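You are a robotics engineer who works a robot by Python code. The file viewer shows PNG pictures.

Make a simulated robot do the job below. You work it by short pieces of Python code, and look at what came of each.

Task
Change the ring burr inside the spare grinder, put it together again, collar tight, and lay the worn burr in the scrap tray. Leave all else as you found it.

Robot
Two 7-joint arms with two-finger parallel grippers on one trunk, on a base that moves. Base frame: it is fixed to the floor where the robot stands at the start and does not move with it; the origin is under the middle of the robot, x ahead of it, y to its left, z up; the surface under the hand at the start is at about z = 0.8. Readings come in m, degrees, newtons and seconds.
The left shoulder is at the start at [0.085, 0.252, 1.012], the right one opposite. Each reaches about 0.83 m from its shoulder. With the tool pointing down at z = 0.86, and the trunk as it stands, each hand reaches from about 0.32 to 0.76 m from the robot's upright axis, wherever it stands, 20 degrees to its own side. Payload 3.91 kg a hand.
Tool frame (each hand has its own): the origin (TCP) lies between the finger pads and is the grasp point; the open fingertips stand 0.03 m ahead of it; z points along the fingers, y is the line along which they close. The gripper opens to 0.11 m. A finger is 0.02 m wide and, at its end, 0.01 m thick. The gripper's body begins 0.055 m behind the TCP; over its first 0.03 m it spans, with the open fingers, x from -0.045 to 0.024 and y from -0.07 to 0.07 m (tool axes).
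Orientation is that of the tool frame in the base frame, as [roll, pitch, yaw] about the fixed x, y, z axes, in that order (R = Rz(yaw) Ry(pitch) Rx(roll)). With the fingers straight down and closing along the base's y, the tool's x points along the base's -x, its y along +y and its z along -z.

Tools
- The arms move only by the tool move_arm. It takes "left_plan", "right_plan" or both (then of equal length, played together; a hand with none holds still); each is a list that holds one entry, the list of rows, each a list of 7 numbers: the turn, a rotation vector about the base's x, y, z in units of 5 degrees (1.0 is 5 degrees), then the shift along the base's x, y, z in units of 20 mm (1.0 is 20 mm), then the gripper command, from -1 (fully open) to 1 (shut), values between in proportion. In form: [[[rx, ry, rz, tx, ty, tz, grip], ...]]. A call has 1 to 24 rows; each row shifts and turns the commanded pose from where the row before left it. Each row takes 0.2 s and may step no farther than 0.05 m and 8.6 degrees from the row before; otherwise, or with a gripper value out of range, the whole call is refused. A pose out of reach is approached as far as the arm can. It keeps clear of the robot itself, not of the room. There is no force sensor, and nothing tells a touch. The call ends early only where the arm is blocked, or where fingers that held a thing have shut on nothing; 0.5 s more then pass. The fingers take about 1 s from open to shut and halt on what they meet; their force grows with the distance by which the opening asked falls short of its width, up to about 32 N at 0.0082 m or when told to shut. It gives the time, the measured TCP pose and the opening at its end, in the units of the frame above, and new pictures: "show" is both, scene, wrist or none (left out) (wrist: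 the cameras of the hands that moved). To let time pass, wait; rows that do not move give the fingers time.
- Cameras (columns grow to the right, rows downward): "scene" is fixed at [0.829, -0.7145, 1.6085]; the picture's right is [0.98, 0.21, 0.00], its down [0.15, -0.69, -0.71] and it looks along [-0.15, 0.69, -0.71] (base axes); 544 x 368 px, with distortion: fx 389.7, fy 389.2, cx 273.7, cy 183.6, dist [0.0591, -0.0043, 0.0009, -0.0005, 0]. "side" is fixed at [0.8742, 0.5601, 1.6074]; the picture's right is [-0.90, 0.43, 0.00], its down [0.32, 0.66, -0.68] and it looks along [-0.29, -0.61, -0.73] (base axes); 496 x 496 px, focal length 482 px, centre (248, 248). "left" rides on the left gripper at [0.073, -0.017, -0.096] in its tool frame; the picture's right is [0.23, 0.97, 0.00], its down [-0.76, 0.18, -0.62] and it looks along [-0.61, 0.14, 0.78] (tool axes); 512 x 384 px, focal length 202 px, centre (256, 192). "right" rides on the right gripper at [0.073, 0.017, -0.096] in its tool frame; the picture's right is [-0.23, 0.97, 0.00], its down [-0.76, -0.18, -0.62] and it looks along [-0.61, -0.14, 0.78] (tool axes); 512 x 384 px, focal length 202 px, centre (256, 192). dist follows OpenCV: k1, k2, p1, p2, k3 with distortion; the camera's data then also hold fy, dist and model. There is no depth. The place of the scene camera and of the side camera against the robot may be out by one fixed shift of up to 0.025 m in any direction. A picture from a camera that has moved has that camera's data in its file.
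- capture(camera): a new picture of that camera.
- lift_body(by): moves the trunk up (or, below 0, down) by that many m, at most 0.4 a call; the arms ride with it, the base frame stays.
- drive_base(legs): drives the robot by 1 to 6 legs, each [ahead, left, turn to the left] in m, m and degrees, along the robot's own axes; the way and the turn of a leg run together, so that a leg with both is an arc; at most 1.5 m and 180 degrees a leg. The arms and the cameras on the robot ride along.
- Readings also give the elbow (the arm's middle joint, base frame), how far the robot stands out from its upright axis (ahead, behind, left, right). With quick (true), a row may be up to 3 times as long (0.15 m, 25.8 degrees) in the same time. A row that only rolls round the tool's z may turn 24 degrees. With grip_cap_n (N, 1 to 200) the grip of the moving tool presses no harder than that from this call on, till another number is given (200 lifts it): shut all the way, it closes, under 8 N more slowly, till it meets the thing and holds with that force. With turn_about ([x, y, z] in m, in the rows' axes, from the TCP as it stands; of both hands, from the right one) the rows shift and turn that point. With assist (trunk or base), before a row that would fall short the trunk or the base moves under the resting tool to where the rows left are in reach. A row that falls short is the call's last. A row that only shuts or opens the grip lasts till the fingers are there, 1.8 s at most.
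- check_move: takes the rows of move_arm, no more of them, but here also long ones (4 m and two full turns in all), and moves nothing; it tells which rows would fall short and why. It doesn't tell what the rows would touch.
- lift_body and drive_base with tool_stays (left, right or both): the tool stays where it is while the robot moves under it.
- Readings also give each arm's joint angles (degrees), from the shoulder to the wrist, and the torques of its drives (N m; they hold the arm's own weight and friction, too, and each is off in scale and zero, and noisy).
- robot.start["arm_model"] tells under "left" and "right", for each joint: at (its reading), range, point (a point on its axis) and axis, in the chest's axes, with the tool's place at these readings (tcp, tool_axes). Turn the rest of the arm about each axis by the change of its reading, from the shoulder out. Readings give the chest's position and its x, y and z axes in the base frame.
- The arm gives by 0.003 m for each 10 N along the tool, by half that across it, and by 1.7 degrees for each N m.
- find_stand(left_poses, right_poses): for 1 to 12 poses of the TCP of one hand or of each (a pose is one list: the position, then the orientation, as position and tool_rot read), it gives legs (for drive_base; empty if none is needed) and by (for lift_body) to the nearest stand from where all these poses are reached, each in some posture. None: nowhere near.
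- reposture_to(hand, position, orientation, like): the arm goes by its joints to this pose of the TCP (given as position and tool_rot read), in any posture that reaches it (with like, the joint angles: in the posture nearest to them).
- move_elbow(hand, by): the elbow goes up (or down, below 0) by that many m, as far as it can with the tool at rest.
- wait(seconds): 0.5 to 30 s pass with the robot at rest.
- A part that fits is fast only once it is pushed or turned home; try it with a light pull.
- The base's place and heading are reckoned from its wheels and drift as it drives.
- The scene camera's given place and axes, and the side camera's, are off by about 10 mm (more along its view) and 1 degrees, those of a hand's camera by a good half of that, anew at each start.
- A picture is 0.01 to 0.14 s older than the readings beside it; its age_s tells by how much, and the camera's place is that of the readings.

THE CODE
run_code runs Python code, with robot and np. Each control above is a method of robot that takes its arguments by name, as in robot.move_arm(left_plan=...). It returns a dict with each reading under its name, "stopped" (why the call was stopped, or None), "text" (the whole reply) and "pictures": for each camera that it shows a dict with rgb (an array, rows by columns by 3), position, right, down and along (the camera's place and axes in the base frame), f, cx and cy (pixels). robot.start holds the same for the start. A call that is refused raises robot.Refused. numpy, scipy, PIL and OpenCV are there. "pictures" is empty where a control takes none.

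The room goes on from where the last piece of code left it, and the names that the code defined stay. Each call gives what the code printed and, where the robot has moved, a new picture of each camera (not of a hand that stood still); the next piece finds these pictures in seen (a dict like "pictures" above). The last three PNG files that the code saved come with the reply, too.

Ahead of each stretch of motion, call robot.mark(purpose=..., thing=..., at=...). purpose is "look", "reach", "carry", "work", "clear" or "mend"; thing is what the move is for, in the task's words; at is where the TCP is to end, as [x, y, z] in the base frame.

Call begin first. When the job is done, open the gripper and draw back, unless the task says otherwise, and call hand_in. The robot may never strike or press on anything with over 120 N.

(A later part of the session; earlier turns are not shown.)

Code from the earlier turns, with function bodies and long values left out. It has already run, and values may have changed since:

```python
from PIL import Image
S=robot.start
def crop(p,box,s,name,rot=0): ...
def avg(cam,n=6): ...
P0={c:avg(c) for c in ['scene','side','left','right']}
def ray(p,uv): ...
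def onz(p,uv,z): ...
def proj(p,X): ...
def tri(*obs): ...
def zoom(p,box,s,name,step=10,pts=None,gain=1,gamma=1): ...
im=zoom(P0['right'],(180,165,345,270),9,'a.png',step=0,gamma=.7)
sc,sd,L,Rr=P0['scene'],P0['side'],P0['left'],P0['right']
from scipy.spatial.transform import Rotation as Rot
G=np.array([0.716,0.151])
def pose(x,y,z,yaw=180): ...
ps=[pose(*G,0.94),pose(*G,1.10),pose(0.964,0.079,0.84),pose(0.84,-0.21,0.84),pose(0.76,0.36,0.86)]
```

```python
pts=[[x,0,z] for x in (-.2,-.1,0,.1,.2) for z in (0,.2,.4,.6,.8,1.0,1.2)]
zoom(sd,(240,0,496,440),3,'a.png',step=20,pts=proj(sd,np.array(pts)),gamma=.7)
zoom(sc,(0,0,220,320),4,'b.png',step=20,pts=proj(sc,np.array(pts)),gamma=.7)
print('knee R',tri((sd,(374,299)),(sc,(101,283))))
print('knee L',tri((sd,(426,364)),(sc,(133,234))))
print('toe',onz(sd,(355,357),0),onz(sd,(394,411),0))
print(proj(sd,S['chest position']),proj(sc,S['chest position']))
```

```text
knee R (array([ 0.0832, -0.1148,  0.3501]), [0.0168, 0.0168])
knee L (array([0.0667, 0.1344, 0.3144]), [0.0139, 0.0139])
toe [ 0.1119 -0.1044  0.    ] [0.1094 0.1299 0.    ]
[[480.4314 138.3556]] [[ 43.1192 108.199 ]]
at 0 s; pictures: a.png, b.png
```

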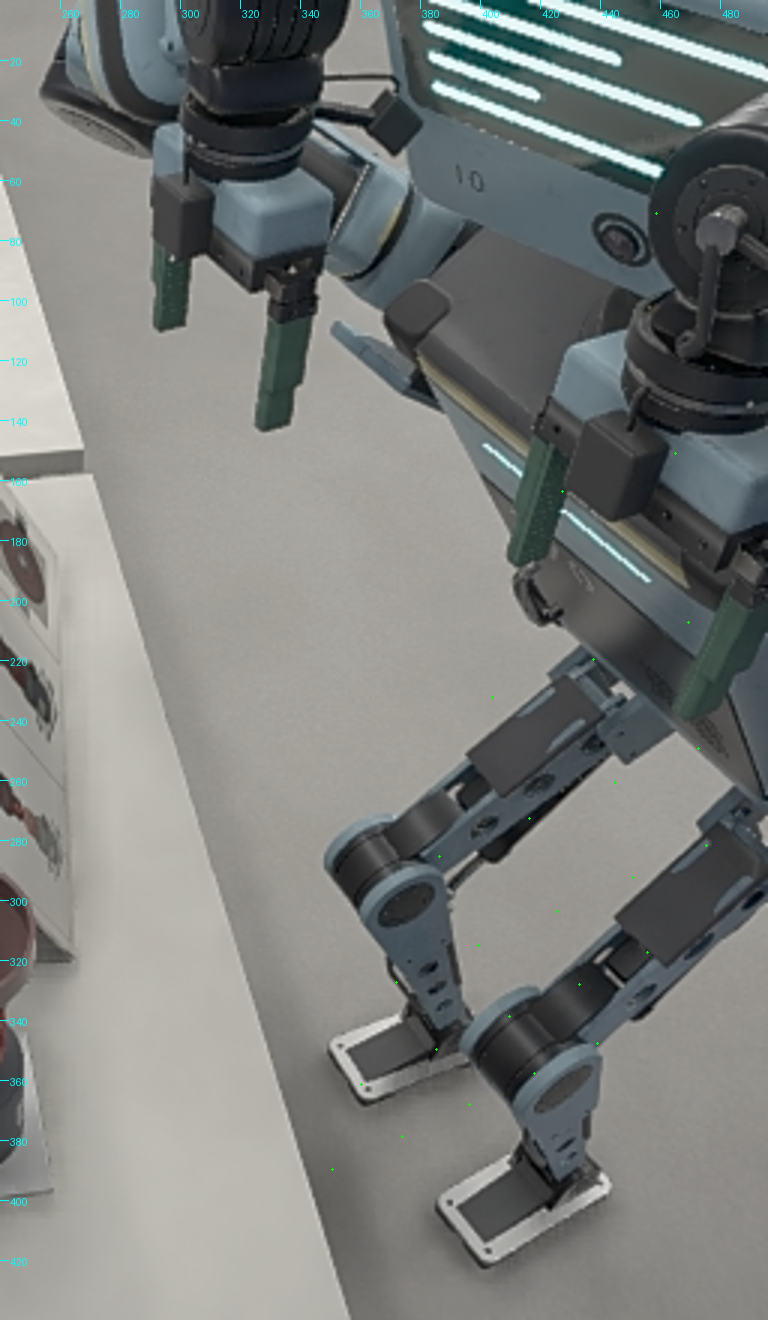

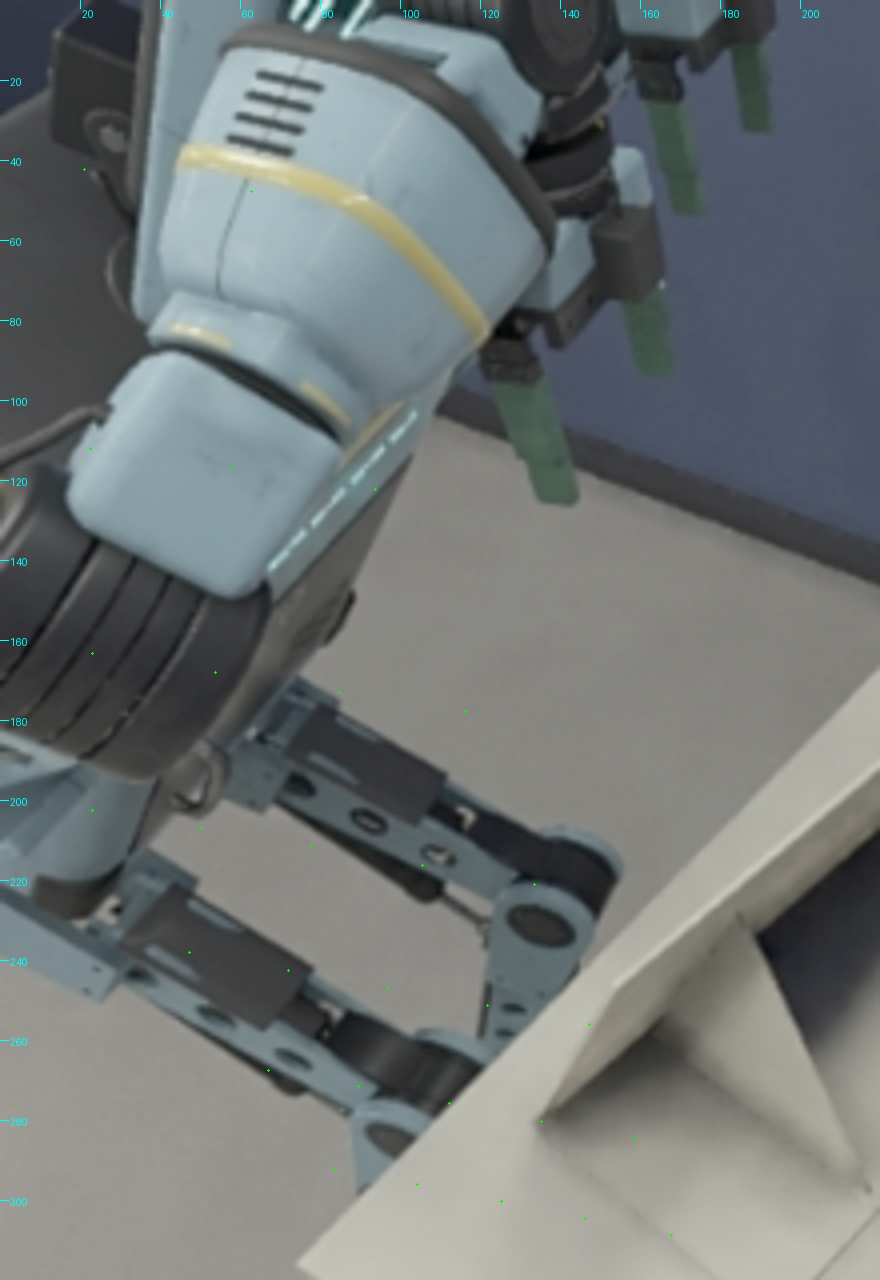

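```python
def ony(p,uv,y):
    o,d=ray(p,uv); return o+d*(y-o[1])/d[1]
C0=np.array(S['chest position']);A0=np.array(S['chest axes'])
for n,X in [('head cam',ony(sd,(446,81),0)),('chin',ony(sd,(446,93),0)),('hook',tri((sd,(417,197)),(sc,(50,194)))[0]),('trunk top front',ony(sd,(437,163),0)),('belly',ony(sd,(468,240),0))]:
    print(n,X,A0@(X-C0))
AM=S['arm_model']
def fk(h,q,C=None,A=None):
    m=AM[h]; R=np.eye(3); t=np.zeros(3); pts=[]; axs=[]
    for i in range(7):
        p=R@np.array(m['point'][i])+t; a=R@np.array(m['axis'][i]); a/=np.linalg.norm(a)
        pts.append(p); axs.append(a)
        Ri=Rot.from_rotvec(a*np.radians(q[i]-m['at'][i])).as_matrix()
        R=Ri@R; t=Ri@(t-p)+p
    tcp=R@np.array(m['tcp'])+t; T=R@np.array(m['tool_axes']).T
    pts=np.array(pts);axs=np.array(axs)
    if C is not None:
        tcp=C+A.T@tcp; T=A.T@T; pts=C+pts@A; axs=axs@A
    return tcp,T,pts,axs
for h in ['left','right']:
    o=fk(h,S[h+'_joint angles'],C0,A0); print(o[0],'\n',o[2])
r=robot.check_move(left_plan=[[[0,0,0,(0.716-0.3786)/.02,(0.151-.2092)/.02,(1.08-1.157)/.02,-1],[0,0,0,0,0,-7,-1]]])
print(r['text'])
for z in (1.2,1.3,1.4):
  for x in (.55,.6,.65):
    r=robot.check_move(left_plan=[[[0,0,0,(x-0.3786)/.02,(0.252-.2092)/.02,(z-1.157)/.02,-1]]])
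    print(x,z,r['text'])
```

```text
head cam [0.2238 0.     1.1869] [ 0.0326 -0.0003  0.2232]
chin [0.2141 0.     1.1616] [ 0.0392 -0.0003  0.1969]
hook [ 0.0667 -0.1003  0.7938] [ 0.1298 -0.1006 -0.1888]
trunk top front [0.173 0.    0.993] [ 0.1023 -0.0003  0.0353]
belly [-0.0562  0.      0.6587] [ 0.1068 -0.0003 -0.37  ]
[0.3781 0.2102 1.1555] 
 [[0.0853 0.1823 1.0114]
 [0.0853 0.2523 1.0114]
 [0.1376 0.3207 1.0619]
 [0.2721 0.4588 1.1961]
 [0.3183 0.3897 1.2565]
 [0.3781 0.2104 1.3455]
 [0.3781 0.2104 1.2905]]
[ 0.4255 -0.0757  1.1489] 
 [[ 0.0853 -0.1817  1.0114]
 [ 0.0853 -0.2517  1.0114]
 [ 0.1641 -0.2856  1.0623]
 [ 0.3521 -0.3378  1.1932]
 [ 0.3915 -0.2616  1.2499]
 [ 0.4253 -0.0757  1.3389]
 [ 0.4253 -0.0757  1.2838]]
left hand would fall short: row 1, 2 (row 1: the arm is stretched; short by 0.054 m and 0.0 degrees; no clear posture reaches the last pose from here; it does with the base 0.1 m ahead and 0.0 to the left; it does with the tool turned by [21.0, -21.0, 0.0] degrees about the base axes; with assist the robot looks for a place from which the rows are in reach)
0.55 1.2 left hand would fall short: row 1 (row 1: joint 1, 6 at its end (1 is at the shoulder); short by 0.16 m and 0.0 degrees; the last pose is in reach with the trunk moved by 0.05 m; with assist the robot looks for a place from which the rows are in reach)
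0.6 1.2 left hand would fall short: row 1 (row 1: joint 1, 6 at its end (1 is at the shoulder); short by 0.195 m and 0.0 degrees; the last pose is in reach with the trunk moved by 0.15 m; with assist the robot looks for a place from which the rows are in reach)
0.65 1.2 left hand would fall short: row 1 (row 1: joint 1, 6 at its end (1 is at the shoulder); short by 0.221 m and 0.0 degrees; the last pose is in reach with the trunk moved by 0.15 m; with assist the robot looks for a place from which the rows are in reach)
0.55 1.3 left hand would fall short: row 1 (row 1: joint 1, 6 at its end (1 is at the shoulder); short by 0.222 m and 0.0 degrees; the last pose is in reach with the trunk moved by 0.15 m; with assist the robot looks for a place from which the rows are in reach)
0.6 1.3 left hand would fall short: row 1 (row 1: joint 1, 6 at its end (1 is at the shoulder); short by 0.257 m and 0.0 degrees; the last pose is in reach with the trunk moved by 0.15 m; with assist the robot looks for a place from which the rows are in reach)
0.65 1.3 left hand would fall short: row 1 (row 1: joint 1, 6 at its end (1 is at the shoulder); short by 0.3 m and 0.0 degrees; no clear posture reaches the last pose from here; it does with the base 0.1 m ahead and 0.0 to the left and the trunk moved by 0.15; with assist the robot looks for a place from which the rows are in reach)
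0.55 1.4 left hand would fall short: row 1 (row 1: joint 1, 6 at its end (1 is at the shoulder); short by 0.297 m and 0.0 degrees; the last pose is in reach with the trunk moved by 0.2 m; with assist the robot looks for a place from which the rows are in reach)
0.6 1.4 left hand would fall short: row 1 (row 1: joint 1, 6 at its end (1 is at the shoulder); short by 0.327 m and 0.0 degrees; no clear posture reaches the last pose from here; it does with the base 0.3 m ahead and 0.0 to the left and the trunk moved by 0.15; with assist the robot looks for a place from which the rows are in reach)
0.65 1.4 left hand would fall short: row 1 (row 1: joint 1, 6 at its end (1 is at the shoulder); short by 0.361 m and 0.0 degrees; no clear posture reaches the last pose from here; it does with the base 0.3 m ahead and 0.0 to the left and the trunk moved by 0.15; with assist the robot looks for a place from which the rows are in reach)
at 0 s; pictures: scene, side
```

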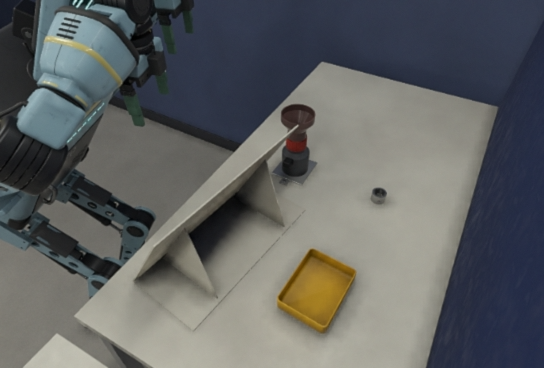

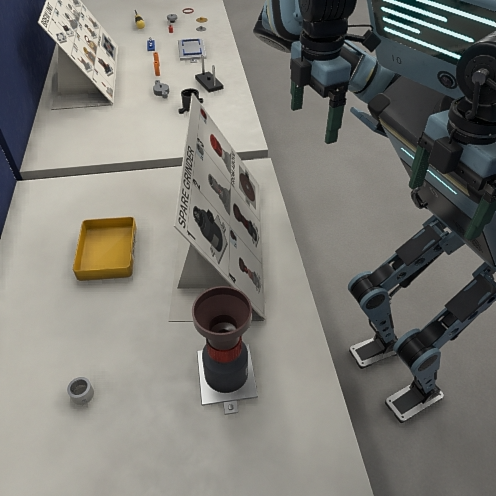

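```python
robot.mark(purpose="reach",thing="spare grinder",at=[0.379,0.209,1.297])
r=robot.lift_body(by=0.14); print(r['text']); last=r
```

```text
time_s: 2.3
left_position: [0.3794, 0.2103, 1.2942]
left_tool_rot: [-179.9, 0.0, -179.9]
left_opening: 0.1104
left_joint angles: [159.4, 41.6, -86.3, 98.4, 130.4, -115.1, 67.4]
left_joint torques: [11.4, -2.15, 4.92, -4.61, 0.17, -0.03, 0.03]
left_elbow: [0.2555, 0.4526, 1.3359]
right_position: [0.4269, -0.0753, 1.2881]
right_tool_rot: [180.0, -0.4, 179.9]
right_opening: 0.1103
right_joint angles: [148.7, 18.5, -76.9, 82.0, -58.8, 115.3, -105.4]
right_joint torques: [14.78, 0.56, 7.13, -3.87, 0.19, 0.36, -0.22]
right_elbow: [0.33, -0.3302, 1.3316]
trunk travel left (down, up): [-0.412, 0.102]
robot x, y, heading: [0.0013, -0.0003, -0.3]
stands out: [0.473, 0.286, 0.519, 0.403]
chest position: [0.0431, 0.0001, 1.1583]
chest axes: [[0.9021, 0.0, -0.4316], [0.0, 1.0, 0.0], [0.4316, 0.0, 0.9021]]
at 2 s; pictures: scene, right, left, side
```

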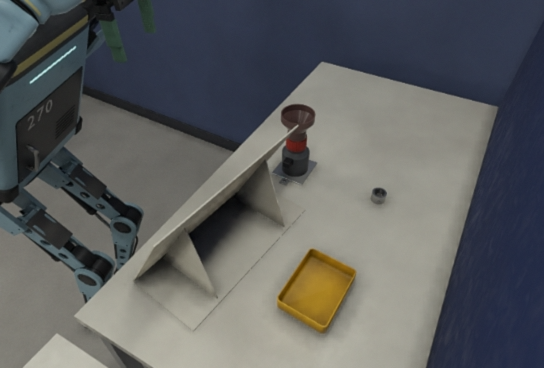

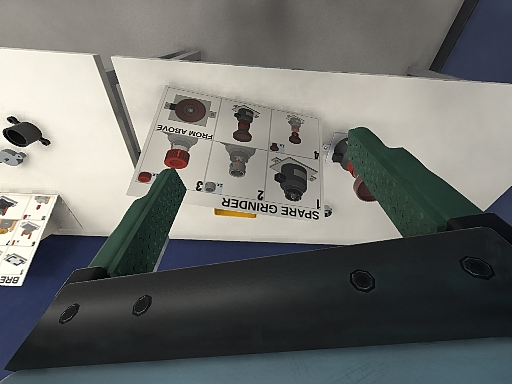

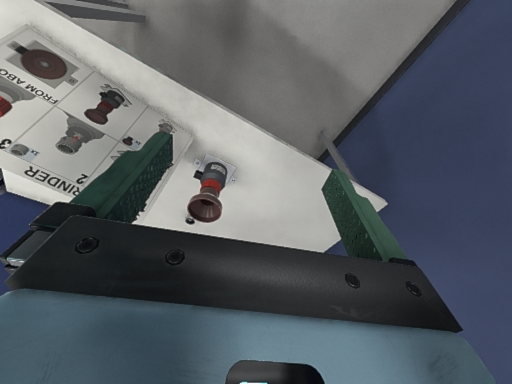

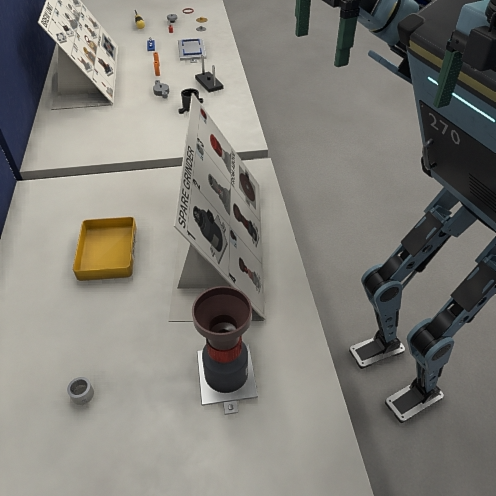

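```python
P1={c:avg(c) for c in ['scene','side','left','right']}
im=zoom(P1['right'],(125,80,335,225),7,'a.png',step=0,gamma=.8); im.rotate(180).save('a.png')
C1=np.array(last['chest position']);A1=np.array(last['chest axes'])
for n,l in [('hook',[.14,-.1,-.189]),('belly',[.107,0,-.37]),('chin',[.04,0,.197]),('top',[.102,0,.035])]: print(n,C1+A1.T@np.array(l))
nT=np.array([np.cos(np.radians(-17)),np.sin(np.radians(-17))]); tT=np.array([-nT[1],nT[0]])
def td(X): return np.array([tT@X[:2],nT@X[:2]-.439])
def xy(t,d): return t*tT+(d+.439)*nT
bTL=np.array([.737,.013,1.066]);bTR=np.array([.554,-.375,1.066]);bBL=np.array([.595,.074,.8]);bBR=np.array([.413,-.311,.8])
def segd(a,b,c,d):
    s=np.linspace(0,1,40)[:,None]
    return np.min(np.linalg.norm((a+s*(b-a))[:,None]-(c+s*(d-c))[None],axis=2))
def Rz(a): return Rot.from_euler('z',a,degrees=True).as_matrix()
for t in (.18,.22,.26,.3):
  for d in (-.16,-.14,-.12):
    for hd in (-17,-27):
      B=np.r_[xy(t,d),0]; out=[]
      for s,X in [(1,[.716,.151,.93]),(1,[.964,.079,.845]),(1,[.85,-.21,.845]),(-1,[.716,.151,.93]),(-1,[.835,-.243,.845])]:
        sh=B+Rz(hd)@(C1+A1.T@[.02,.252*s,0]); W=np.array(X)+[0,0,.19]
        out.append(np.linalg.norm(W-sh))
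      print(t,d,hd,np.array(out))
```

```text
hook [ 0.0878 -0.0999  0.9274]
belly [-0.0201  0.0001  0.7783]
chin [0.1642 0.0001 1.3187]
top [0.1502 0.0001 1.1459]
0.18 -0.16 -17 [0.3119 0.5752 0.668  0.5218 0.5481]
0.18 -0.16 -27 [0.267  0.5318 0.6256 0.554  0.5924]
0.18 -0.14 -17 [0.2927 0.5558 0.6521 0.5106 0.5288]
0.18 -0.14 -27 [0.2478 0.5124 0.61   0.5418 0.573 ]
0.18 -0.12 -17 [0.2736 0.5364 0.6364 0.4999 0.5096]
0.18 -0.12 -27 [0.2287 0.4931 0.5947 0.5301 0.5537]
0.22 -0.16 -17 [0.3243 0.5817 0.6918 0.4897 0.5435]
0.22 -0.16 -27 [0.2793 0.5378 0.65   0.5234 0.5876]
0.22 -0.14 -17 [0.3058 0.5625 0.6765 0.4777 0.524 ]
0.22 -0.14 -27 [0.261  0.5187 0.6351 0.5105 0.5681]
0.22 -0.12 -17 [0.2876 0.5434 0.6614 0.4663 0.5046]
0.22 -0.12 -27 [0.2429 0.4996 0.6204 0.498  0.5486]
0.26 -0.16 -17 [0.3409 0.5909 0.717  0.4589 0.5417]
0.26 -0.16 -27 [0.2965 0.5467 0.676  0.4941 0.5855]
0.26 -0.14 -17 [0.3234 0.572  0.7022 0.4461 0.5222]
0.26 -0.14 -27 [0.2793 0.5279 0.6616 0.4804 0.5659]
0.26 -0.12 -17 [0.3062 0.5532 0.6877 0.4338 0.5027]
0.26 -0.12 -27 [0.2625 0.5091 0.6475 0.4671 0.5464]
0.3 -0.16 -17 [0.3612 0.6026 0.7435 0.4296 0.5429]
0.3 -0.16 -27 [0.3179 0.5583 0.7032 0.4665 0.5862]
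0.3 -0.14 -17 [0.3448 0.5841 0.7293 0.4159 0.5234]
0.3 -0.14 -27 [0.3019 0.5399 0.6894 0.4519 0.5666]
0.3 -0.12 -17 [0.3287 0.5657 0.7154 0.4026 0.504 ]
0.3 -0.12 -27 [0.2864 0.5216 0.6759 0.4377 0.5471]
at 2 s; pictures: a.png
```

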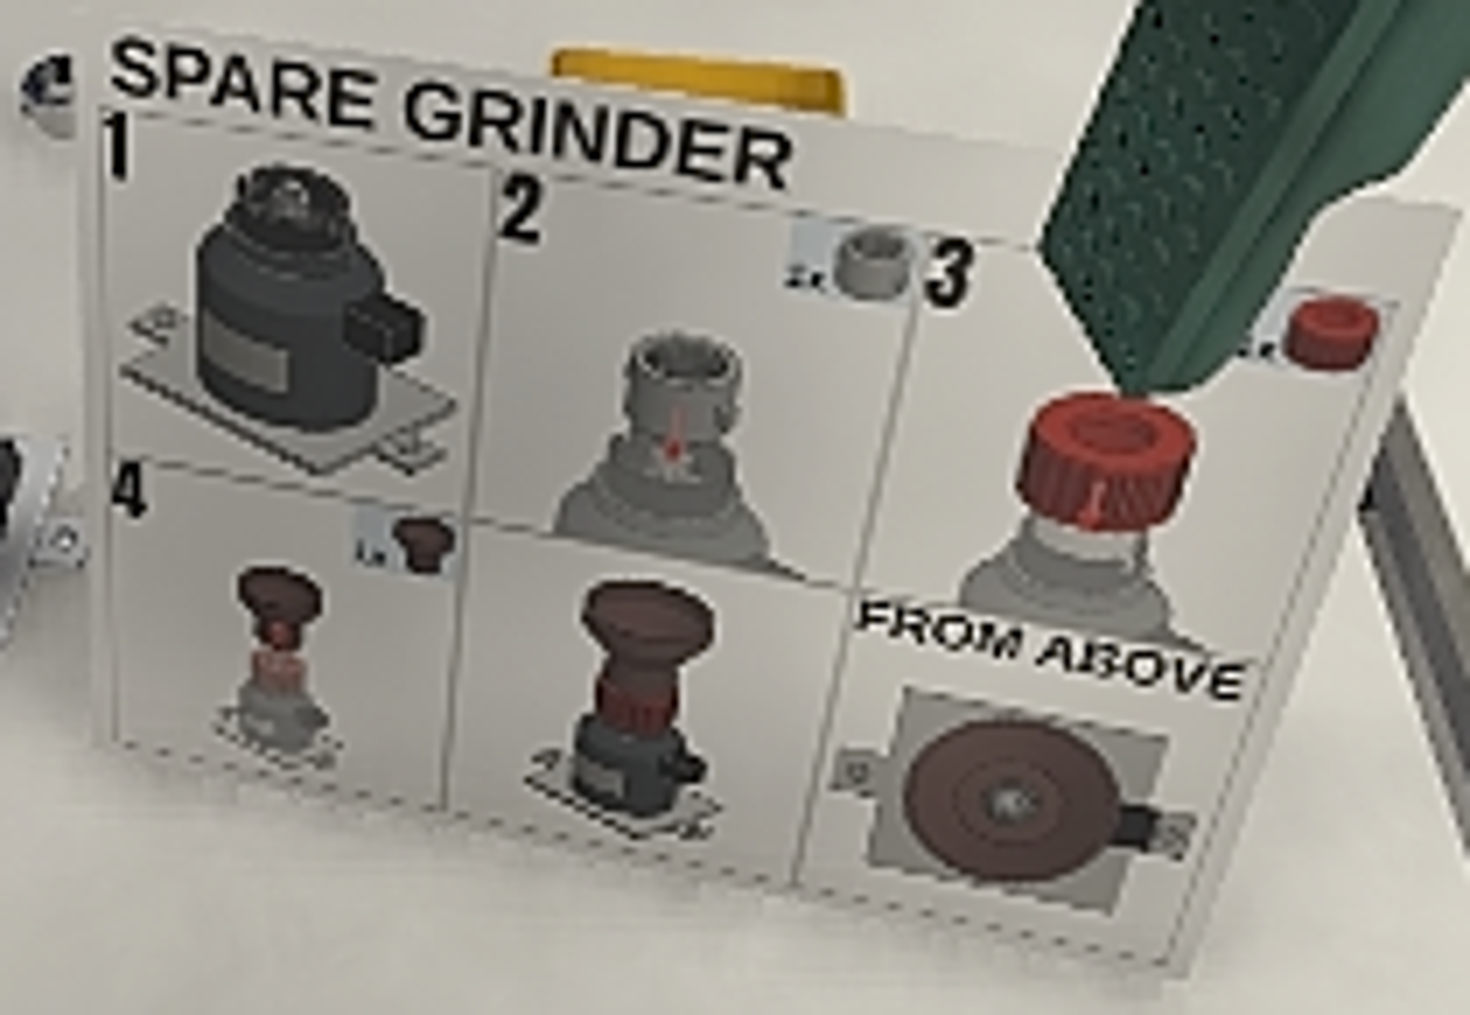

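```python
from scipy.optimize import lsq_linear, least_squares
def Rdown(yaw): # yaw 0 = start orientation (camera toward -x)
    return Rz(yaw)@np.diag([-1.,1,-1])
def ikstep(h,q,X,T,C,A,it=8):
    q=np.array(q,float); rg=np.array(AM[h]['range'])
    q=np.clip(q,rg[:,0]+.01,rg[:,1]-.01)
    for _ in range(it):
        p,Tc,pts,ax=fk(h,q,C,A)
        e=np.r_[X-p,.3*Rot.from_matrix(T@Tc.T).as_rotvec()]
        if np.linalg.norm(e)<1e-4: break
        J=np.vstack([np.cross(ax,p-pts).T,.3*ax.T])
        dq=lsq_linear(np.vstack([J,.01*np.eye(7)]),np.r_[e,np.zeros(7)],bounds=(np.radians(rg[:,0]-q)-1e-9,np.radians(rg[:,1]-q)+1e-9),method='bvls').x
        q+=np.degrees(dq)
    return q,np.linalg.norm(e)
def simpath(h,q,way,C,A,y0):
    p=fk(h,q,C,A)[0]; y=y0
    for X,Y in way:
        X=np.array(X); n=int(max(np.linalg.norm(X-p)/.02,abs(Y-y)/8,1)); emax=0;cl=9
        for s in np.linspace(0,1,n+1)[1:]:
            q,e=ikstep(h,q,p+s*(X-p),Rdown(y+s*(Y-y)),C,A); emax=max(e,emax)
            o=fk(h,q,C,A); P=o[2]
            cl=min(cl,*[segd(a,b,c,d) for a,b in [(P[1],P[3]),(P[3],P[5])] for c,d in [(bTL,bTR),(bTL,bBL)]])
        p,y=X,Y
        print(h,X,Y,np.round(q),'err %.3f'%emax,'elbow',P[3],'clear %.3f'%cl)
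for t,d in [(.27,-.16),(.31,-.15)]:
    B=np.r_[xy(t,d),0]; hd=-17; C=B+Rz(hd)@C1; A=A1@Rz(hd).T; print('B',B)
    simpath('left',last['left_joint angles'],[([.716,.151,1.1],-17),([.716,.151,1.0],-17),([.716,.151,1.06],-17),([*xy(.56,.3),.89],-17),([.716,.151,1.0],-17),([.716,.151,.93],-17),([.716,.151,.93],60),([.716,.151,1.0],-17),([.964,.079,.845],-17)],C,A,hd)
    simpath('right',last['right_joint angles'],[([.716,.151,1.15],-17),([.716,.151,.93],73),([.716,.151,1.13],73),([.835,-.243,1.1],-17),([.835,-.243,.845],-17)],C,A,hd)
```

```text
B [0.3457 0.1766 0.    ]
left [0.716 0.151 1.1  ] -17 [145.  30. -95. 120. 117. -86.  88.] err 0.000 elbow [0.7721 0.4544 1.2986] clear 0.264
left [0.716 0.151 1.   ] -17 [ 137.   29. -104.  126.  103.  -77.   93.] err 0.000 elbow [0.7926 0.4432 1.2535] clear 0.187
left [0.716 0.151 1.06 ] -17 [142.  29. -98. 123. 112. -82.  90.] err 0.000 elbow [0.7805 0.4512 1.2819] clear 0.201
left [0.8704 0.3195 0.89  ] -17 [ 126.   56. -115.  112.   89.  -72.   55.] err 0.000 elbow [0.7525 0.5887 1.1742] clear 0.228
left [0.716 0.151 1.   ] -17 [ 135.   29. -102.  126.  103.  -78.   94.] err 0.000 elbow [0.7946 0.4441 1.2468] clear 0.187
left [0.716 0.151 0.93 ] -17 [ 129.   27. -109.  126.   92.  -73.   96.] err 0.000 elbow [0.8051 0.4327 1.2095] clear 0.150
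left [0.716 0.151 0.93 ] 60 [ 141.   22. -122.  126.   99.  -59.  172.] err 0.000 elbow [0.7883 0.409  1.2733] clear 0.150
left [0.716 0.151 1.   ] -17 [ 143.   27. -110.  126.  107.  -71.   92.] err 0.000 elbow [0.7821 0.4379 1.2826] clear 0.153
left [0.964 0.079 0.845] -17 [ 115.    8. -115.   56.  104.  -70.   45.] err 0.000 elbow [0.8026 0.3222 1.1357] clear 0.148
right [0.716 0.151 1.15 ] -17 [141.  -0. -83.  92. -64.  95. -85.] err 0.000 elbow [ 0.6241 -0.1407  1.2982] clear 0.223
right [0.716 0.151 0.93 ] 73 [ 117.   -0.  -97.  102.  -90.   83. -168.] err 0.000 elbow [ 0.6577 -0.1501  1.156 ] clear 0.082
right [0.716 0.151 1.13 ] 73 [ 134.   -1.  -78.   94.  -71.  100. -172.] err 0.000 elbow [ 0.6408 -0.142   1.2583] clear 0.097
right [ 0.835 -0.243  1.1  ] -17 [ 131.   36.  -91.   74.  -80.  101. -141.] err 0.000 elbow [ 0.5451 -0.327   1.2249] clear 0.161
right [ 0.835 -0.243  0.845] -17 [ 108.   37.  -99.   76.  -92.   76. -140.] err 0.000 elbow [ 0.549  -0.3319  1.1101] clear 0.034
B [0.367 0.212 0.   ]
left [0.716 0.151 1.1  ] -17 [146.  22. -95. 117. 118. -84.  92.] err 0.000 elbow [0.7919 0.4495 1.3102] clear 0.264
left [0.716 0.151 1.   ] -17 [ 138.   21. -104.  123.  105.  -74.   97.] err 0.000 elbow [0.8124 0.4342 1.266 ] clear 0.187
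left [0.716 0.151 1.06 ] -17 [143.  22. -98. 120. 113. -80.  94.] err 0.000 elbow [0.8005 0.4446 1.2939] clear 0.201
left [0.8704 0.3195 0.89  ] -17 [ 128.   51. -118.  115.   89.  -70.   63.] err 0.000 elbow [0.7887 0.5984 1.1841] clear 0.228
left [0.716 0.151 1.   ] -17 [ 136.   21. -102.  123.  104.  -76.   98.] err 0.000 elbow [0.8153 0.4352 1.2582] clear 0.187
left [0.716 0.151 0.93 ] -17 [ 130.   19. -109.  123.   94.  -70.  101.] err 0.000 elbow [0.8254 0.4215 1.2208] clear 0.150
left [0.716 0.151 0.93 ] 60 [ 153.    5. -132.  123.  112.  -43.  170.] err 0.000 elbow [0.7652 0.3632 1.3387] clear 0.150
left [0.716 0.151 1.   ] -17 [ 150.   17. -116.  123.  113.  -62.   93.] err 0.000 elbow [0.7836 0.4205 1.3244] clear 0.153
left [0.964 0.079 0.845] -17 [ 118.    2. -122.   54.  112.  -66.   47.] err 0.000 elbow [0.8144 0.3243 1.1479] clear 0.148
right [0.716 0.151 1.15 ] -17 [141.   7. -82. 100. -63.  95. -83.] err 0.000 elbow [ 0.6347 -0.1439  1.2987] clear 0.220
right [0.716 0.151 0.93 ] 73 [ 117.    7.  -96.  110.  -91.   84. -166.] err 0.000 elbow [ 0.6689 -0.1524  1.1522] clear 0.078
right [0.716 0.151 1.13 ] 73 [ 134.    6.  -78.  102.  -69.   99. -170.] err 0.000 elbow [ 0.6518 -0.1449  1.2594] clear 0.093
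right [ 0.835 -0.243  1.1  ] -17 [ 131.   41.  -91.   77.  -81.  102. -144.] err 0.000 elbow [ 0.5421 -0.3121  1.221 ] clear 0.160
right [ 0.835 -0.243  0.845] -17 [ 108.   42.  -98.   78.  -93.   76. -143.] err 0.000 elbow [ 0.5451 -0.3167  1.1113] clear 0.033
at 2 s; pictures: none, as the robot has not moved
```

```python
def nullscan(h,q,X,T,C,A,n=8,step=12):
    q=np.array(q,float)
    for i in range(n):
        q,e=ikstep(h,q,np.array(X),T,C,A,30)
        p,Tc,P,ax=fk(h,q,C,A)
        cl=min(segd(a,b,c,d) for a,b in [(P[1],P[3]),(P[3],P[5])] for c,d in [(bTL,bTR),(bTL,bBL)])
        print(np.round(q),'err %.3f'%e,'elbow',P[3],'clear %.3f'%cl)
        J=np.vstack([np.cross(ax,p-P).T,.3*ax.T]); v=np.linalg.svd(J)[2][-1]
        if fk(h,q+v,C,A)[2][3][2]<P[3][2]: v=-v
        q=q+step*v
for t,d in [(.31,-.15),(.35,-.145)]:
    B=np.r_[xy(t,d),0]; hd=-17; C=B+Rz(hd)@C1; A=A1@Rz(hd).T; print('B',B)
    nullscan('right',[117,7,-96,110,-91,84,-76],[.716,.151,.94],Rdown(-17),C,A)
    print()
    nullscan('right',[108,42,-98,78,-93,76,-143],[.85,-.23,.845],Rdown(-17),C,A,step=16)
    print()
    nullscan('left',[118,2,-122,54,112,-66,47],[.964,.079,.84],Rdown(-17),C,A,n=2)
```

```text
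B [0.367 0.212 0.   ]
[118.   7. -95. 110. -90.  85. -76.] err 0.000 elbow [ 0.6687 -0.1527  1.1587] clear 0.085
[ 124.    6. -101.  110.  -85.   78.  -77.] err 0.000 elbow [ 0.6675 -0.1472  1.1933] clear 0.100
[ 130.    4. -107.  110.  -81.   71.  -77.] err 0.000 elbow [ 0.6641 -0.1374  1.2269] clear 0.112
[ 137.    2. -112.  110.  -76.   64.  -79.] err 0.000 elbow [ 0.6583 -0.1237  1.2585] clear 0.123
[ 142.   -1. -117.  110.  -71.   57.  -81.] err 0.000 elbow [ 0.6504 -0.1064  1.2873] clear 0.132
[ 148.   -4. -121.  110.  -65.   51.  -84.] err 0.000 elbow [ 0.641  -0.0864  1.3124] clear 0.140
[ 153.   -7. -126.  110.  -58.   46.  -88.] err 0.000 elbow [ 0.6304 -0.065   1.3333] clear 0.146
[ 157.  -10. -129.  110.  -51.   41.  -93.] err 0.000 elbow [ 0.6195 -0.0432  1.3497] clear 0.150

[ 108.   39.  -98.   76.  -93.   76. -143.] err 0.000 elbow [ 0.5598 -0.3052  1.1089] clear 0.034
[ 115.   38. -109.   76.  -86.   71. -143.] err 0.000 elbow [ 0.5668 -0.3022  1.1347] clear 0.055
[ 121.   35. -120.   76.  -78.   65. -144.] err 0.000 elbow [ 0.5752 -0.2951  1.1599] clear 0.074
[ 126.   32. -131.   76.  -70.   59. -146.] err 0.000 elbow [ 0.5848 -0.2839  1.1838] clear 0.091
[ 131.   28. -141.   76.  -61.   54. -148.] err 0.000 elbow [ 0.5954 -0.2688  1.2053] clear 0.104
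[ 133.   25. -147.   76.  -55.   50. -151.] err 0.000 elbow [ 0.6028 -0.2566  1.218 ] clear 0.111
[ 133.   25. -147.   76.  -55.   50. -151.] err 0.000 elbow [ 0.6022 -0.2575  1.2172] clear 0.111
[ 133.   25. -147.   76.  -55.   50. -151.] err 0.000 elbow [ 0.6023 -0.2574  1.2173] clear 0.111

[ 118.    2. -122.   54.  112.  -66.   47.] err 0.000 elbow [0.8139 0.3228 1.1454] clear 0.228
[ 120.   -0. -129.   54.  120.  -62.   45.] err 0.000 elbow [0.8104 0.3137 1.1589] clear 0.226
B [0.3835 0.2487 0.    ]
[118.  13. -96. 118. -90.  84. -76.] err 0.000 elbow [ 0.6703 -0.1528  1.1603] clear 0.086
[ 125.   12. -102.  118.  -87.   77.  -76.] err 0.000 elbow [ 0.6696 -0.1471  1.1953] clear 0.100
[ 131.   11. -107.  118.  -83.   70.  -77.] err 0.000 elbow [ 0.6669 -0.137   1.2295] clear 0.112
[ 137.    9. -113.  118.  -78.   63.  -78.] err 0.000 elbow [ 0.6621 -0.1228  1.262 ] clear 0.123
[ 143.    6. -118.  118.  -74.   57.  -80.] err 0.000 elbow [ 0.6554 -0.1047  1.292 ] clear 0.133
[ 149.    2. -123.  118.  -68.   50.  -83.] err 0.000 elbow [ 0.6471 -0.0836  1.3185] clear 0.141
[ 154.   -1. -127.  118.  -62.   44.  -87.] err 0.000 elbow [ 0.6377 -0.0605  1.3408] clear 0.147
[ 158.   -5. -131.  118.  -56.   39.  -91.] err 0.000 elbow [ 0.6278 -0.037   1.3584] clear 0.150

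[ 108.   43.  -98.   76.  -92.   76. -147.] err 0.000 elbow [ 0.5556 -0.284   1.1107] clear 0.032
[ 115.   42. -109.   76.  -86.   70. -147.] err 0.000 elbow [ 0.5626 -0.2815  1.1355] clear 0.052
[ 121.   40. -121.   76.  -79.   65. -148.] err 0.000 elbow [ 0.5713 -0.2753  1.16  ] clear 0.070
[ 127.   37. -131.   76.  -71.   59. -150.] err 0.000 elbow [ 0.5815 -0.2651  1.1833] clear 0.086
[ 131.   33. -142.   76.  -62.   54. -152.] err 0.000 elbow [ 0.5929 -0.2512  1.2047] clear 0.100
[ 133.   30. -147.   76.  -57.   51. -155.] err 0.000 elbow [ 0.5998 -0.2418  1.2155] clear 0.106
[ 133.   31. -147.   76.  -57.   51. -154.] err 0.000 elbow [ 0.5992 -0.2426  1.2148] clear 0.106
[ 133.   31. -147.   76.  -57.   51. -154.] err 0.000 elbow [ 0.5993 -0.2425  1.2148] clear 0.106

[ 116.   -4. -121.   49.  113.  -67.   48.] err 0.000 elbow [0.8171 0.3283 1.1377] clear 0.230
[ 119.   -6. -129.   49.  121.  -64.   46.] err 0.000 elbow [0.8135 0.3204 1.1499] clear 0.228
at 2 s; pictures: none, as the robot has not moved
```

```python
B=np.r_[xy(.33,-.15),0]; th=-16.7
v=Rz(-th/2+0.3)@B/np.sinc(th/2/180)
print(B,v)
robot.mark(purpose="reach",thing="spare grinder",at=[float(a) for a in B+Rz(-17)@np.array(last['left_position'])])
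r=robot.drive_base(legs=[[float(v[0]),float(v[1]),th]]); print(r['text']); last=r
```

```text
[0.3729 0.2311 0.    ] [0.335  0.2855 0.    ]
time_s: 5.7
left_position: [0.782, 0.3143, 1.2969]
left_tool_rot: [-179.9, 0.1, 162.9]
left_opening: 0.1104
left_joint angles: [159.5, 41.5, -86.2, 98.3, 130.4, -115.1, 67.4]
left_joint torques: [11.37, -1.95, 4.55, -4.11, 0.19, -0.03, 0.03]
left_elbow: [0.7332, 0.5814, 1.3392]
right_position: [0.7437, 0.0262, 1.2896]
right_tool_rot: [-180.0, 0.0, 162.8]
right_opening: 0.1103
right_joint angles: [148.9, 18.5, -76.9, 82.0, -58.8, 115.4, -105.4]
right_joint torques: [14.32, 0.86, 6.9, -3.64, 0.16, 0.34, -0.2]
right_elbow: [0.5739, -0.1877, 1.336]
trunk travel left (down, up): [-0.412, 0.102]
robot x, y, heading: [0.3549, 0.2224, -17.1]
stands out: [0.472, 0.286, 0.519, 0.402]
chest position: [0.4002, 0.2109, 1.1583]
chest axes: [[0.8625, -0.2644, -0.4316], [0.2929, 0.9561, -0.0003], [0.4127, -0.1261, 0.9021]]
at 6 s; pictures: scene, right, left, side
```

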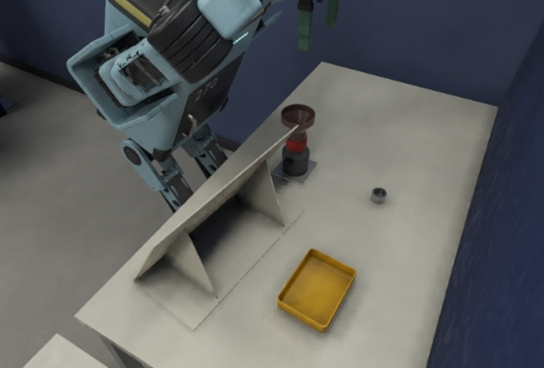

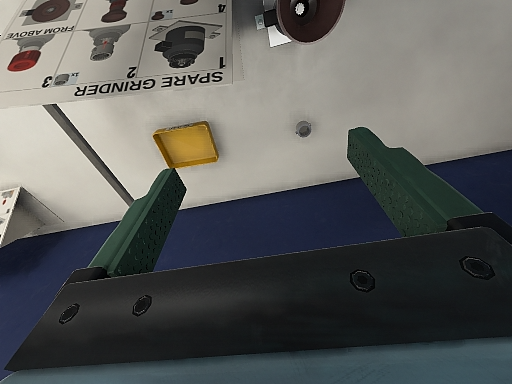

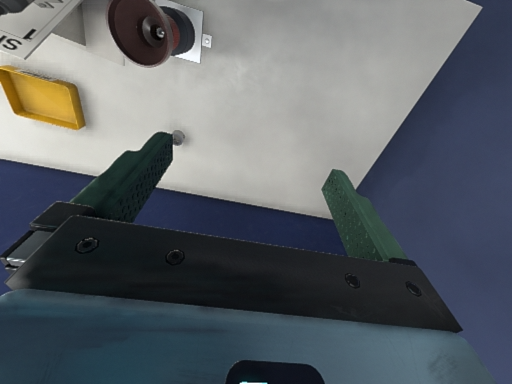

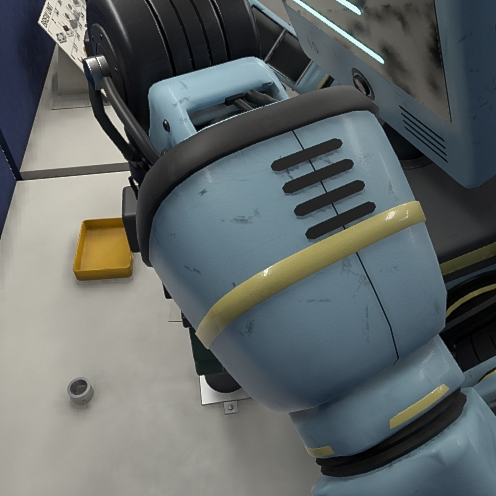

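```python
def TR(r,h): return np.array(r[h+'_position']),Rot.from_euler('xyz',r[h+'_tool_rot'],degrees=True).as_matrix()
def avg(cam,n=5):
    rs=[robot.capture(camera=cam) for i in range(n)]
    ps=[r['pictures'][cam] for r in rs]
    p=dict(ps[-1]); p['rgb']=np.clip(np.mean([q['rgb'].astype(float) for q in ps],0)+.5,0,255).astype(np.uint8)
    p['r']={k:v for k,v in rs[-1].items() if k!='pictures'}; p['last']={k:v for k,v in last.items() if k!='pictures'}; p['cam']=cam
    return p
P2={c:avg(c) for c in ['scene','side','left','right']}
print(P2['left']['r'])
for h in ['left','right']:
  for p,r in [(P2[h],last),(P0[h],S)]:
    X,T=TR(r,h); print(h,T.T@(p['position']-X),T.T@p['right'],T.T@p['down'],T.T@p['along'])
def montage(ims,name,cols=2):
    w=max(i.width for i in ims);hh=max(i.height for i in ims)
    M=Image.new('RGB',(w*cols,hh*((len(ims)+cols-1)//cols)))
    for k,i in enumerate(ims): M.paste(i,((k%cols)*w,(k//cols)*hh))
    M.save(name)
def Z(p,box,s,**k): return zoom(p,box,s,'/tmp/t.jpg',**k)
montage([Z(P2['left'],(130,120,190,180),11,gamma=.5),Z(P2['left'],(310,160,370,220),11,gamma=.5),Z(P2['right'],(140,160,200,220),11,gamma=.5),Z(P2['right'],(335,118,395,178),11,gamma=.5)],'a.png')
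zoom(P2['left'],(95,0,225,80),10,'b.png',gamma=.7)
zoom(P2['right'],(245,0,365,60),10,'c.png',gamma=.7)
```

```text
{'stopped': None, 'text': 'taken', 'taken': ''}
left [ 0.0745 -0.0179 -0.0943] [ 0.2292  0.9735 -0.0004] [-0.7615  0.1791 -0.6229] [-0.6061  0.1431  0.7823]
left [ 0.074  -0.0156 -0.094 ] [0.2274 0.9739 0.    ] [-0.7619  0.1779 -0.6228] [-0.6065  0.1417  0.7824]
right [ 0.0723  0.019  -0.096 ] [-0.2265  0.974   0.0005] [-0.7638 -0.1773 -0.6207] [-0.6044 -0.1411  0.784 ]
right [ 0.072   0.0176 -0.0969] [-0.2289  0.9734  0.0022] [-0.7609 -0.1775 -0.6241] [-0.6071 -0.1445  0.7813]
at 6 s; pictures: a.png, b.png, c.png
```

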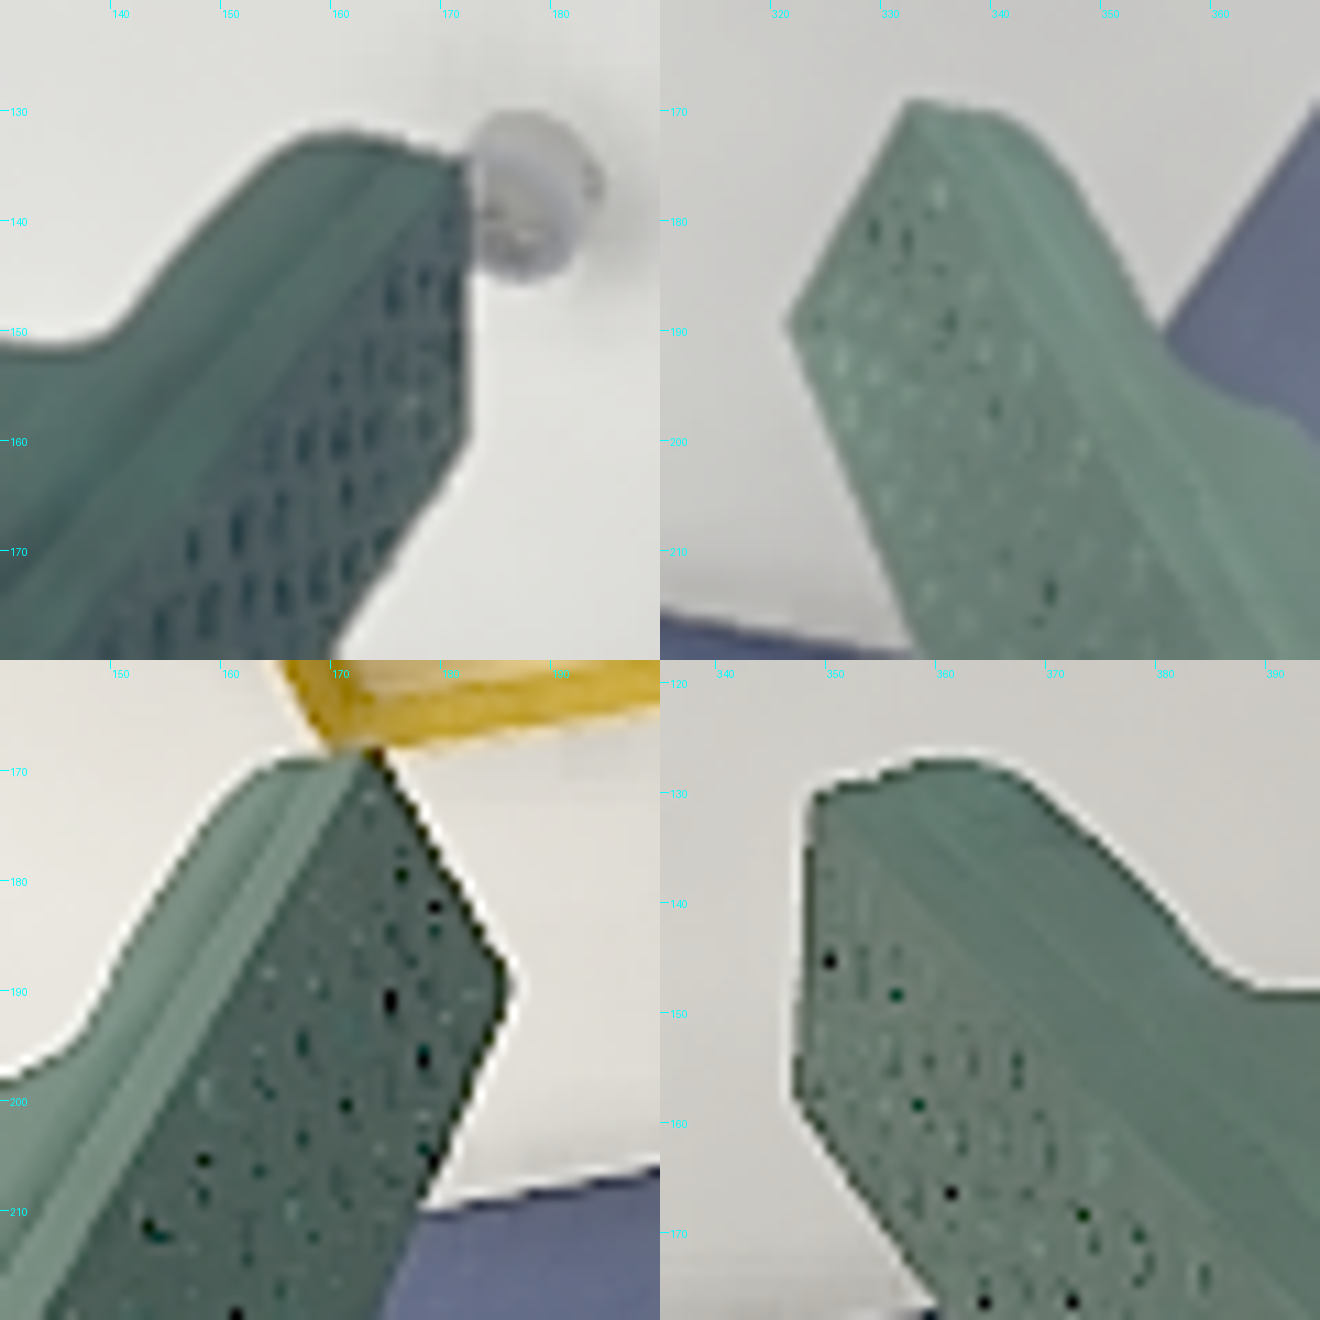

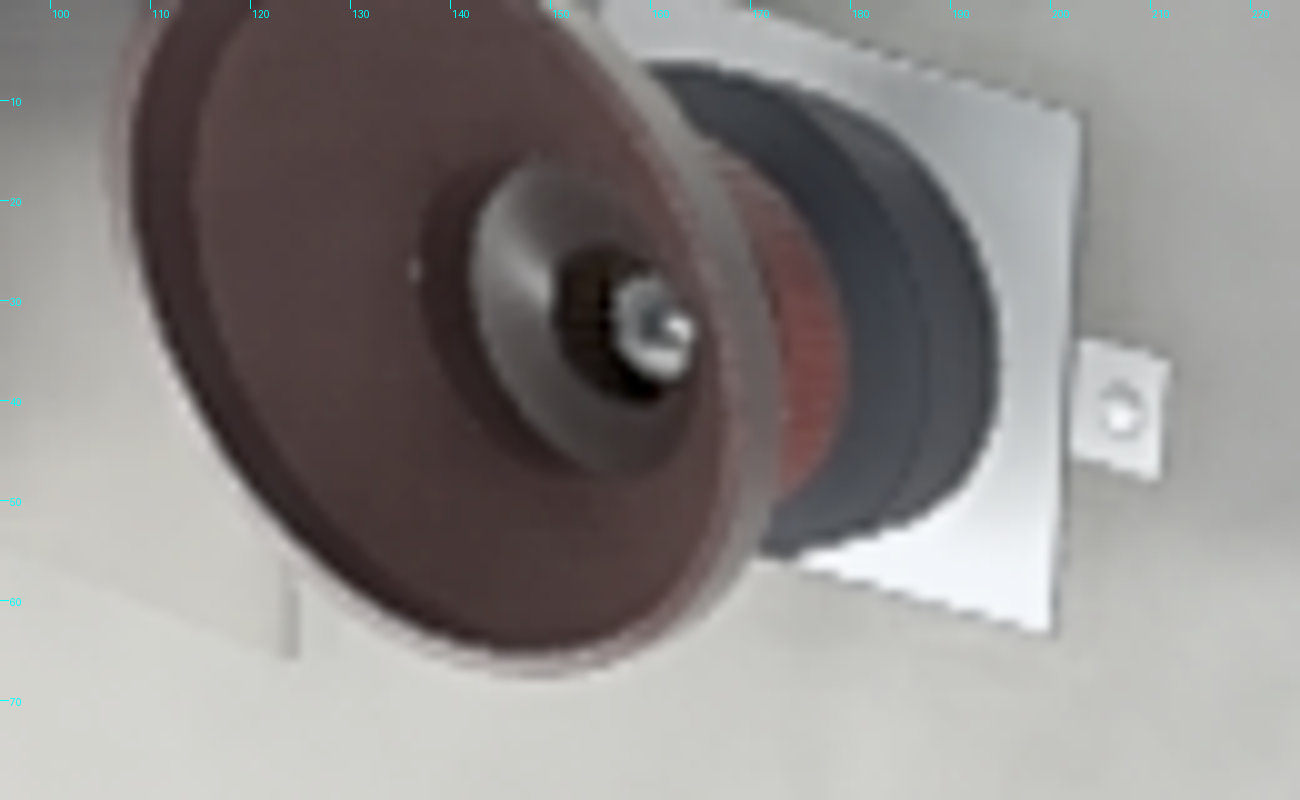

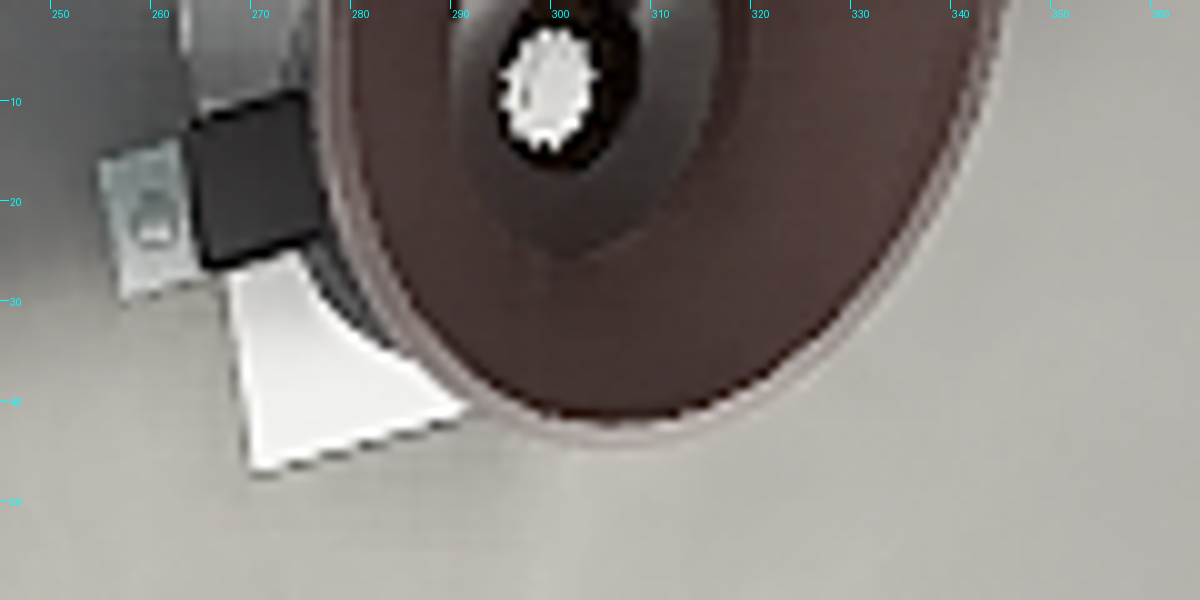

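```python
def orth(M):
    u,s,vt=np.linalg.svd(M); return u@vt
NOM={'left':(np.array([.0735,-.017,-.0955]),orth(np.array([[.228,.9737,0],[-.7617,.1785,-.6228],[-.6063,.1422,.7824]]).T)),
     'right':(np.array([.073,.017,-.096]),orth(np.array([[-.228,.9737,0],[-.7617,-.1785,-.6228],[-.6063,-.1422,.7824]]).T))}
def camtool(h,e):
    c,M=NOM[h]; M=Rot.from_rotvec(e[3:6]).as_matrix()@M
    return dict(position=c+e[:3],right=M[:,0],down=M[:,1],along=M[:,2],f=201.8,cx=256.,cy=192.)
def camw(h,e,X,T,rgb=None):
    c=camtool(h,e); d=dict(c); d['position']=X+T@c['position']
    for k in ['right','down','along']: d[k]=T@c[k]
    d['rgb']=rgb; return d
TIP={'left':np.array([(172.7,134.3),(172.8,160.3),(332.5,168.6),(321.2,189.2)]),'right':np.array([(174.2,167.5),(186.7,189.5),(348.5,130),(346.7,157.8)])}
def tips(o=.1104,w=.01,z=.03): return np.array([[w,-o/2,z],[-w,-o/2,z],[w,o/2,z],[-w,o/2,z]])
E={}
for h in TIP:
    print(proj(camtool(h,np.zeros(6)),tips()))
    f=lambda x: np.r_[(proj(camtool(h,x),tips(w=x[6],z=x[7]))-TIP[h]).ravel()/.4,x[:3]/.004,x[3:6]/.008,(x[6]-.01)/.001,(x[7]-.03)/.002]
    s=least_squares(f,np.r_[np.zeros(6),.01,.03]); E[h]=s.x[:6]; print(h,s.x,s.fun[:8]*.4)
def CW(p,e=None):
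    h=p['cam']; X,T=p.get('XT') or TR(p['last'],h)
    return camw(h,E[h] if e is None else e,X,T,p['rgb'])
rimL=[(105.3,15),(106.5,25),(110,36),(116,47),(124,56.5),(135,64.5),(148,67.6),(157,66),(169.3,45),(166.5,27)]
rimR=[(276.3,5),(277.2,18),(281,30),(291,40.5),(306,44.7),(320,41.5),(332,33),(341,20),(345.8,4)]
def circres(c,uvs,cx,cy,z,r):
    out=[]
    for uv in uvs:
        X=onz(c,uv,z); out.append((np.hypot(X[0]-cx,X[1]-cy)-r)/np.linalg.norm(X-c['position'])*c['f'])
    return np.array(out)
cl,cr=CW(P2['left']),CW(P2['right'])
s=least_squares(lambda x:np.r_[circres(cl,rimL,*x),circres(cr,rimR,*x)],[.716,.151,1,.045]); print(s.x,s.fun)
print('plate corner',onz(cl,(200.3,63.3),.803),onz(cl,(203.2,11.7),.803),onz(cr,(269.7,47.5),.803))
print('burr',tri((cl,(176.8,139.5)),(cr,(304.5,130.5))))
```

```text
[[176.5447 135.7259]
 [176.844  161.9262]
 [332.6338 168.7863]
 [321.0044 189.8826]]
left [-0.0021  0.0014  0.0021 -0.001   0.0006 -0.0022  0.0096  0.0295] [-0.2051  0.0472  0.2575 -0.0493  0.053  -0.0447 -0.0884  0.0502]
[[179.2555 167.8501]
 [190.887  189.006 ]
 [335.2269 134.7   ]
 [334.947  160.971 ]]
right [-0.0075 -0.0038  0.0096 -0.0013 -0.0019  0.0013  0.0094  0.0276] [ 0.0407 -0.0073  0.0459 -0.0729 -0.2207 -0.0301  0.1487  0.1075]
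[0.6988 0.1395 0.9939 0.0472] [-0.3207 -0.444  -0.4399 -0.3383 -0.1985 -0.0345 -0.3023 -0.2388 -0.5689
 -0.8713  0.5304  0.6307  0.7695 -0.0906 -0.6554 -0.1663  0.697   1.0433
  0.6187]
plate corner [0.7621 0.1788 0.803 ] [0.6687 0.2077 0.803 ] [0.7274 0.071  0.803 ]
burr (array([0.9474, 0.0655, 0.8172]), [0.0005, 0.0005])
at 6 s; pictures: none, as the robot has not moved
```

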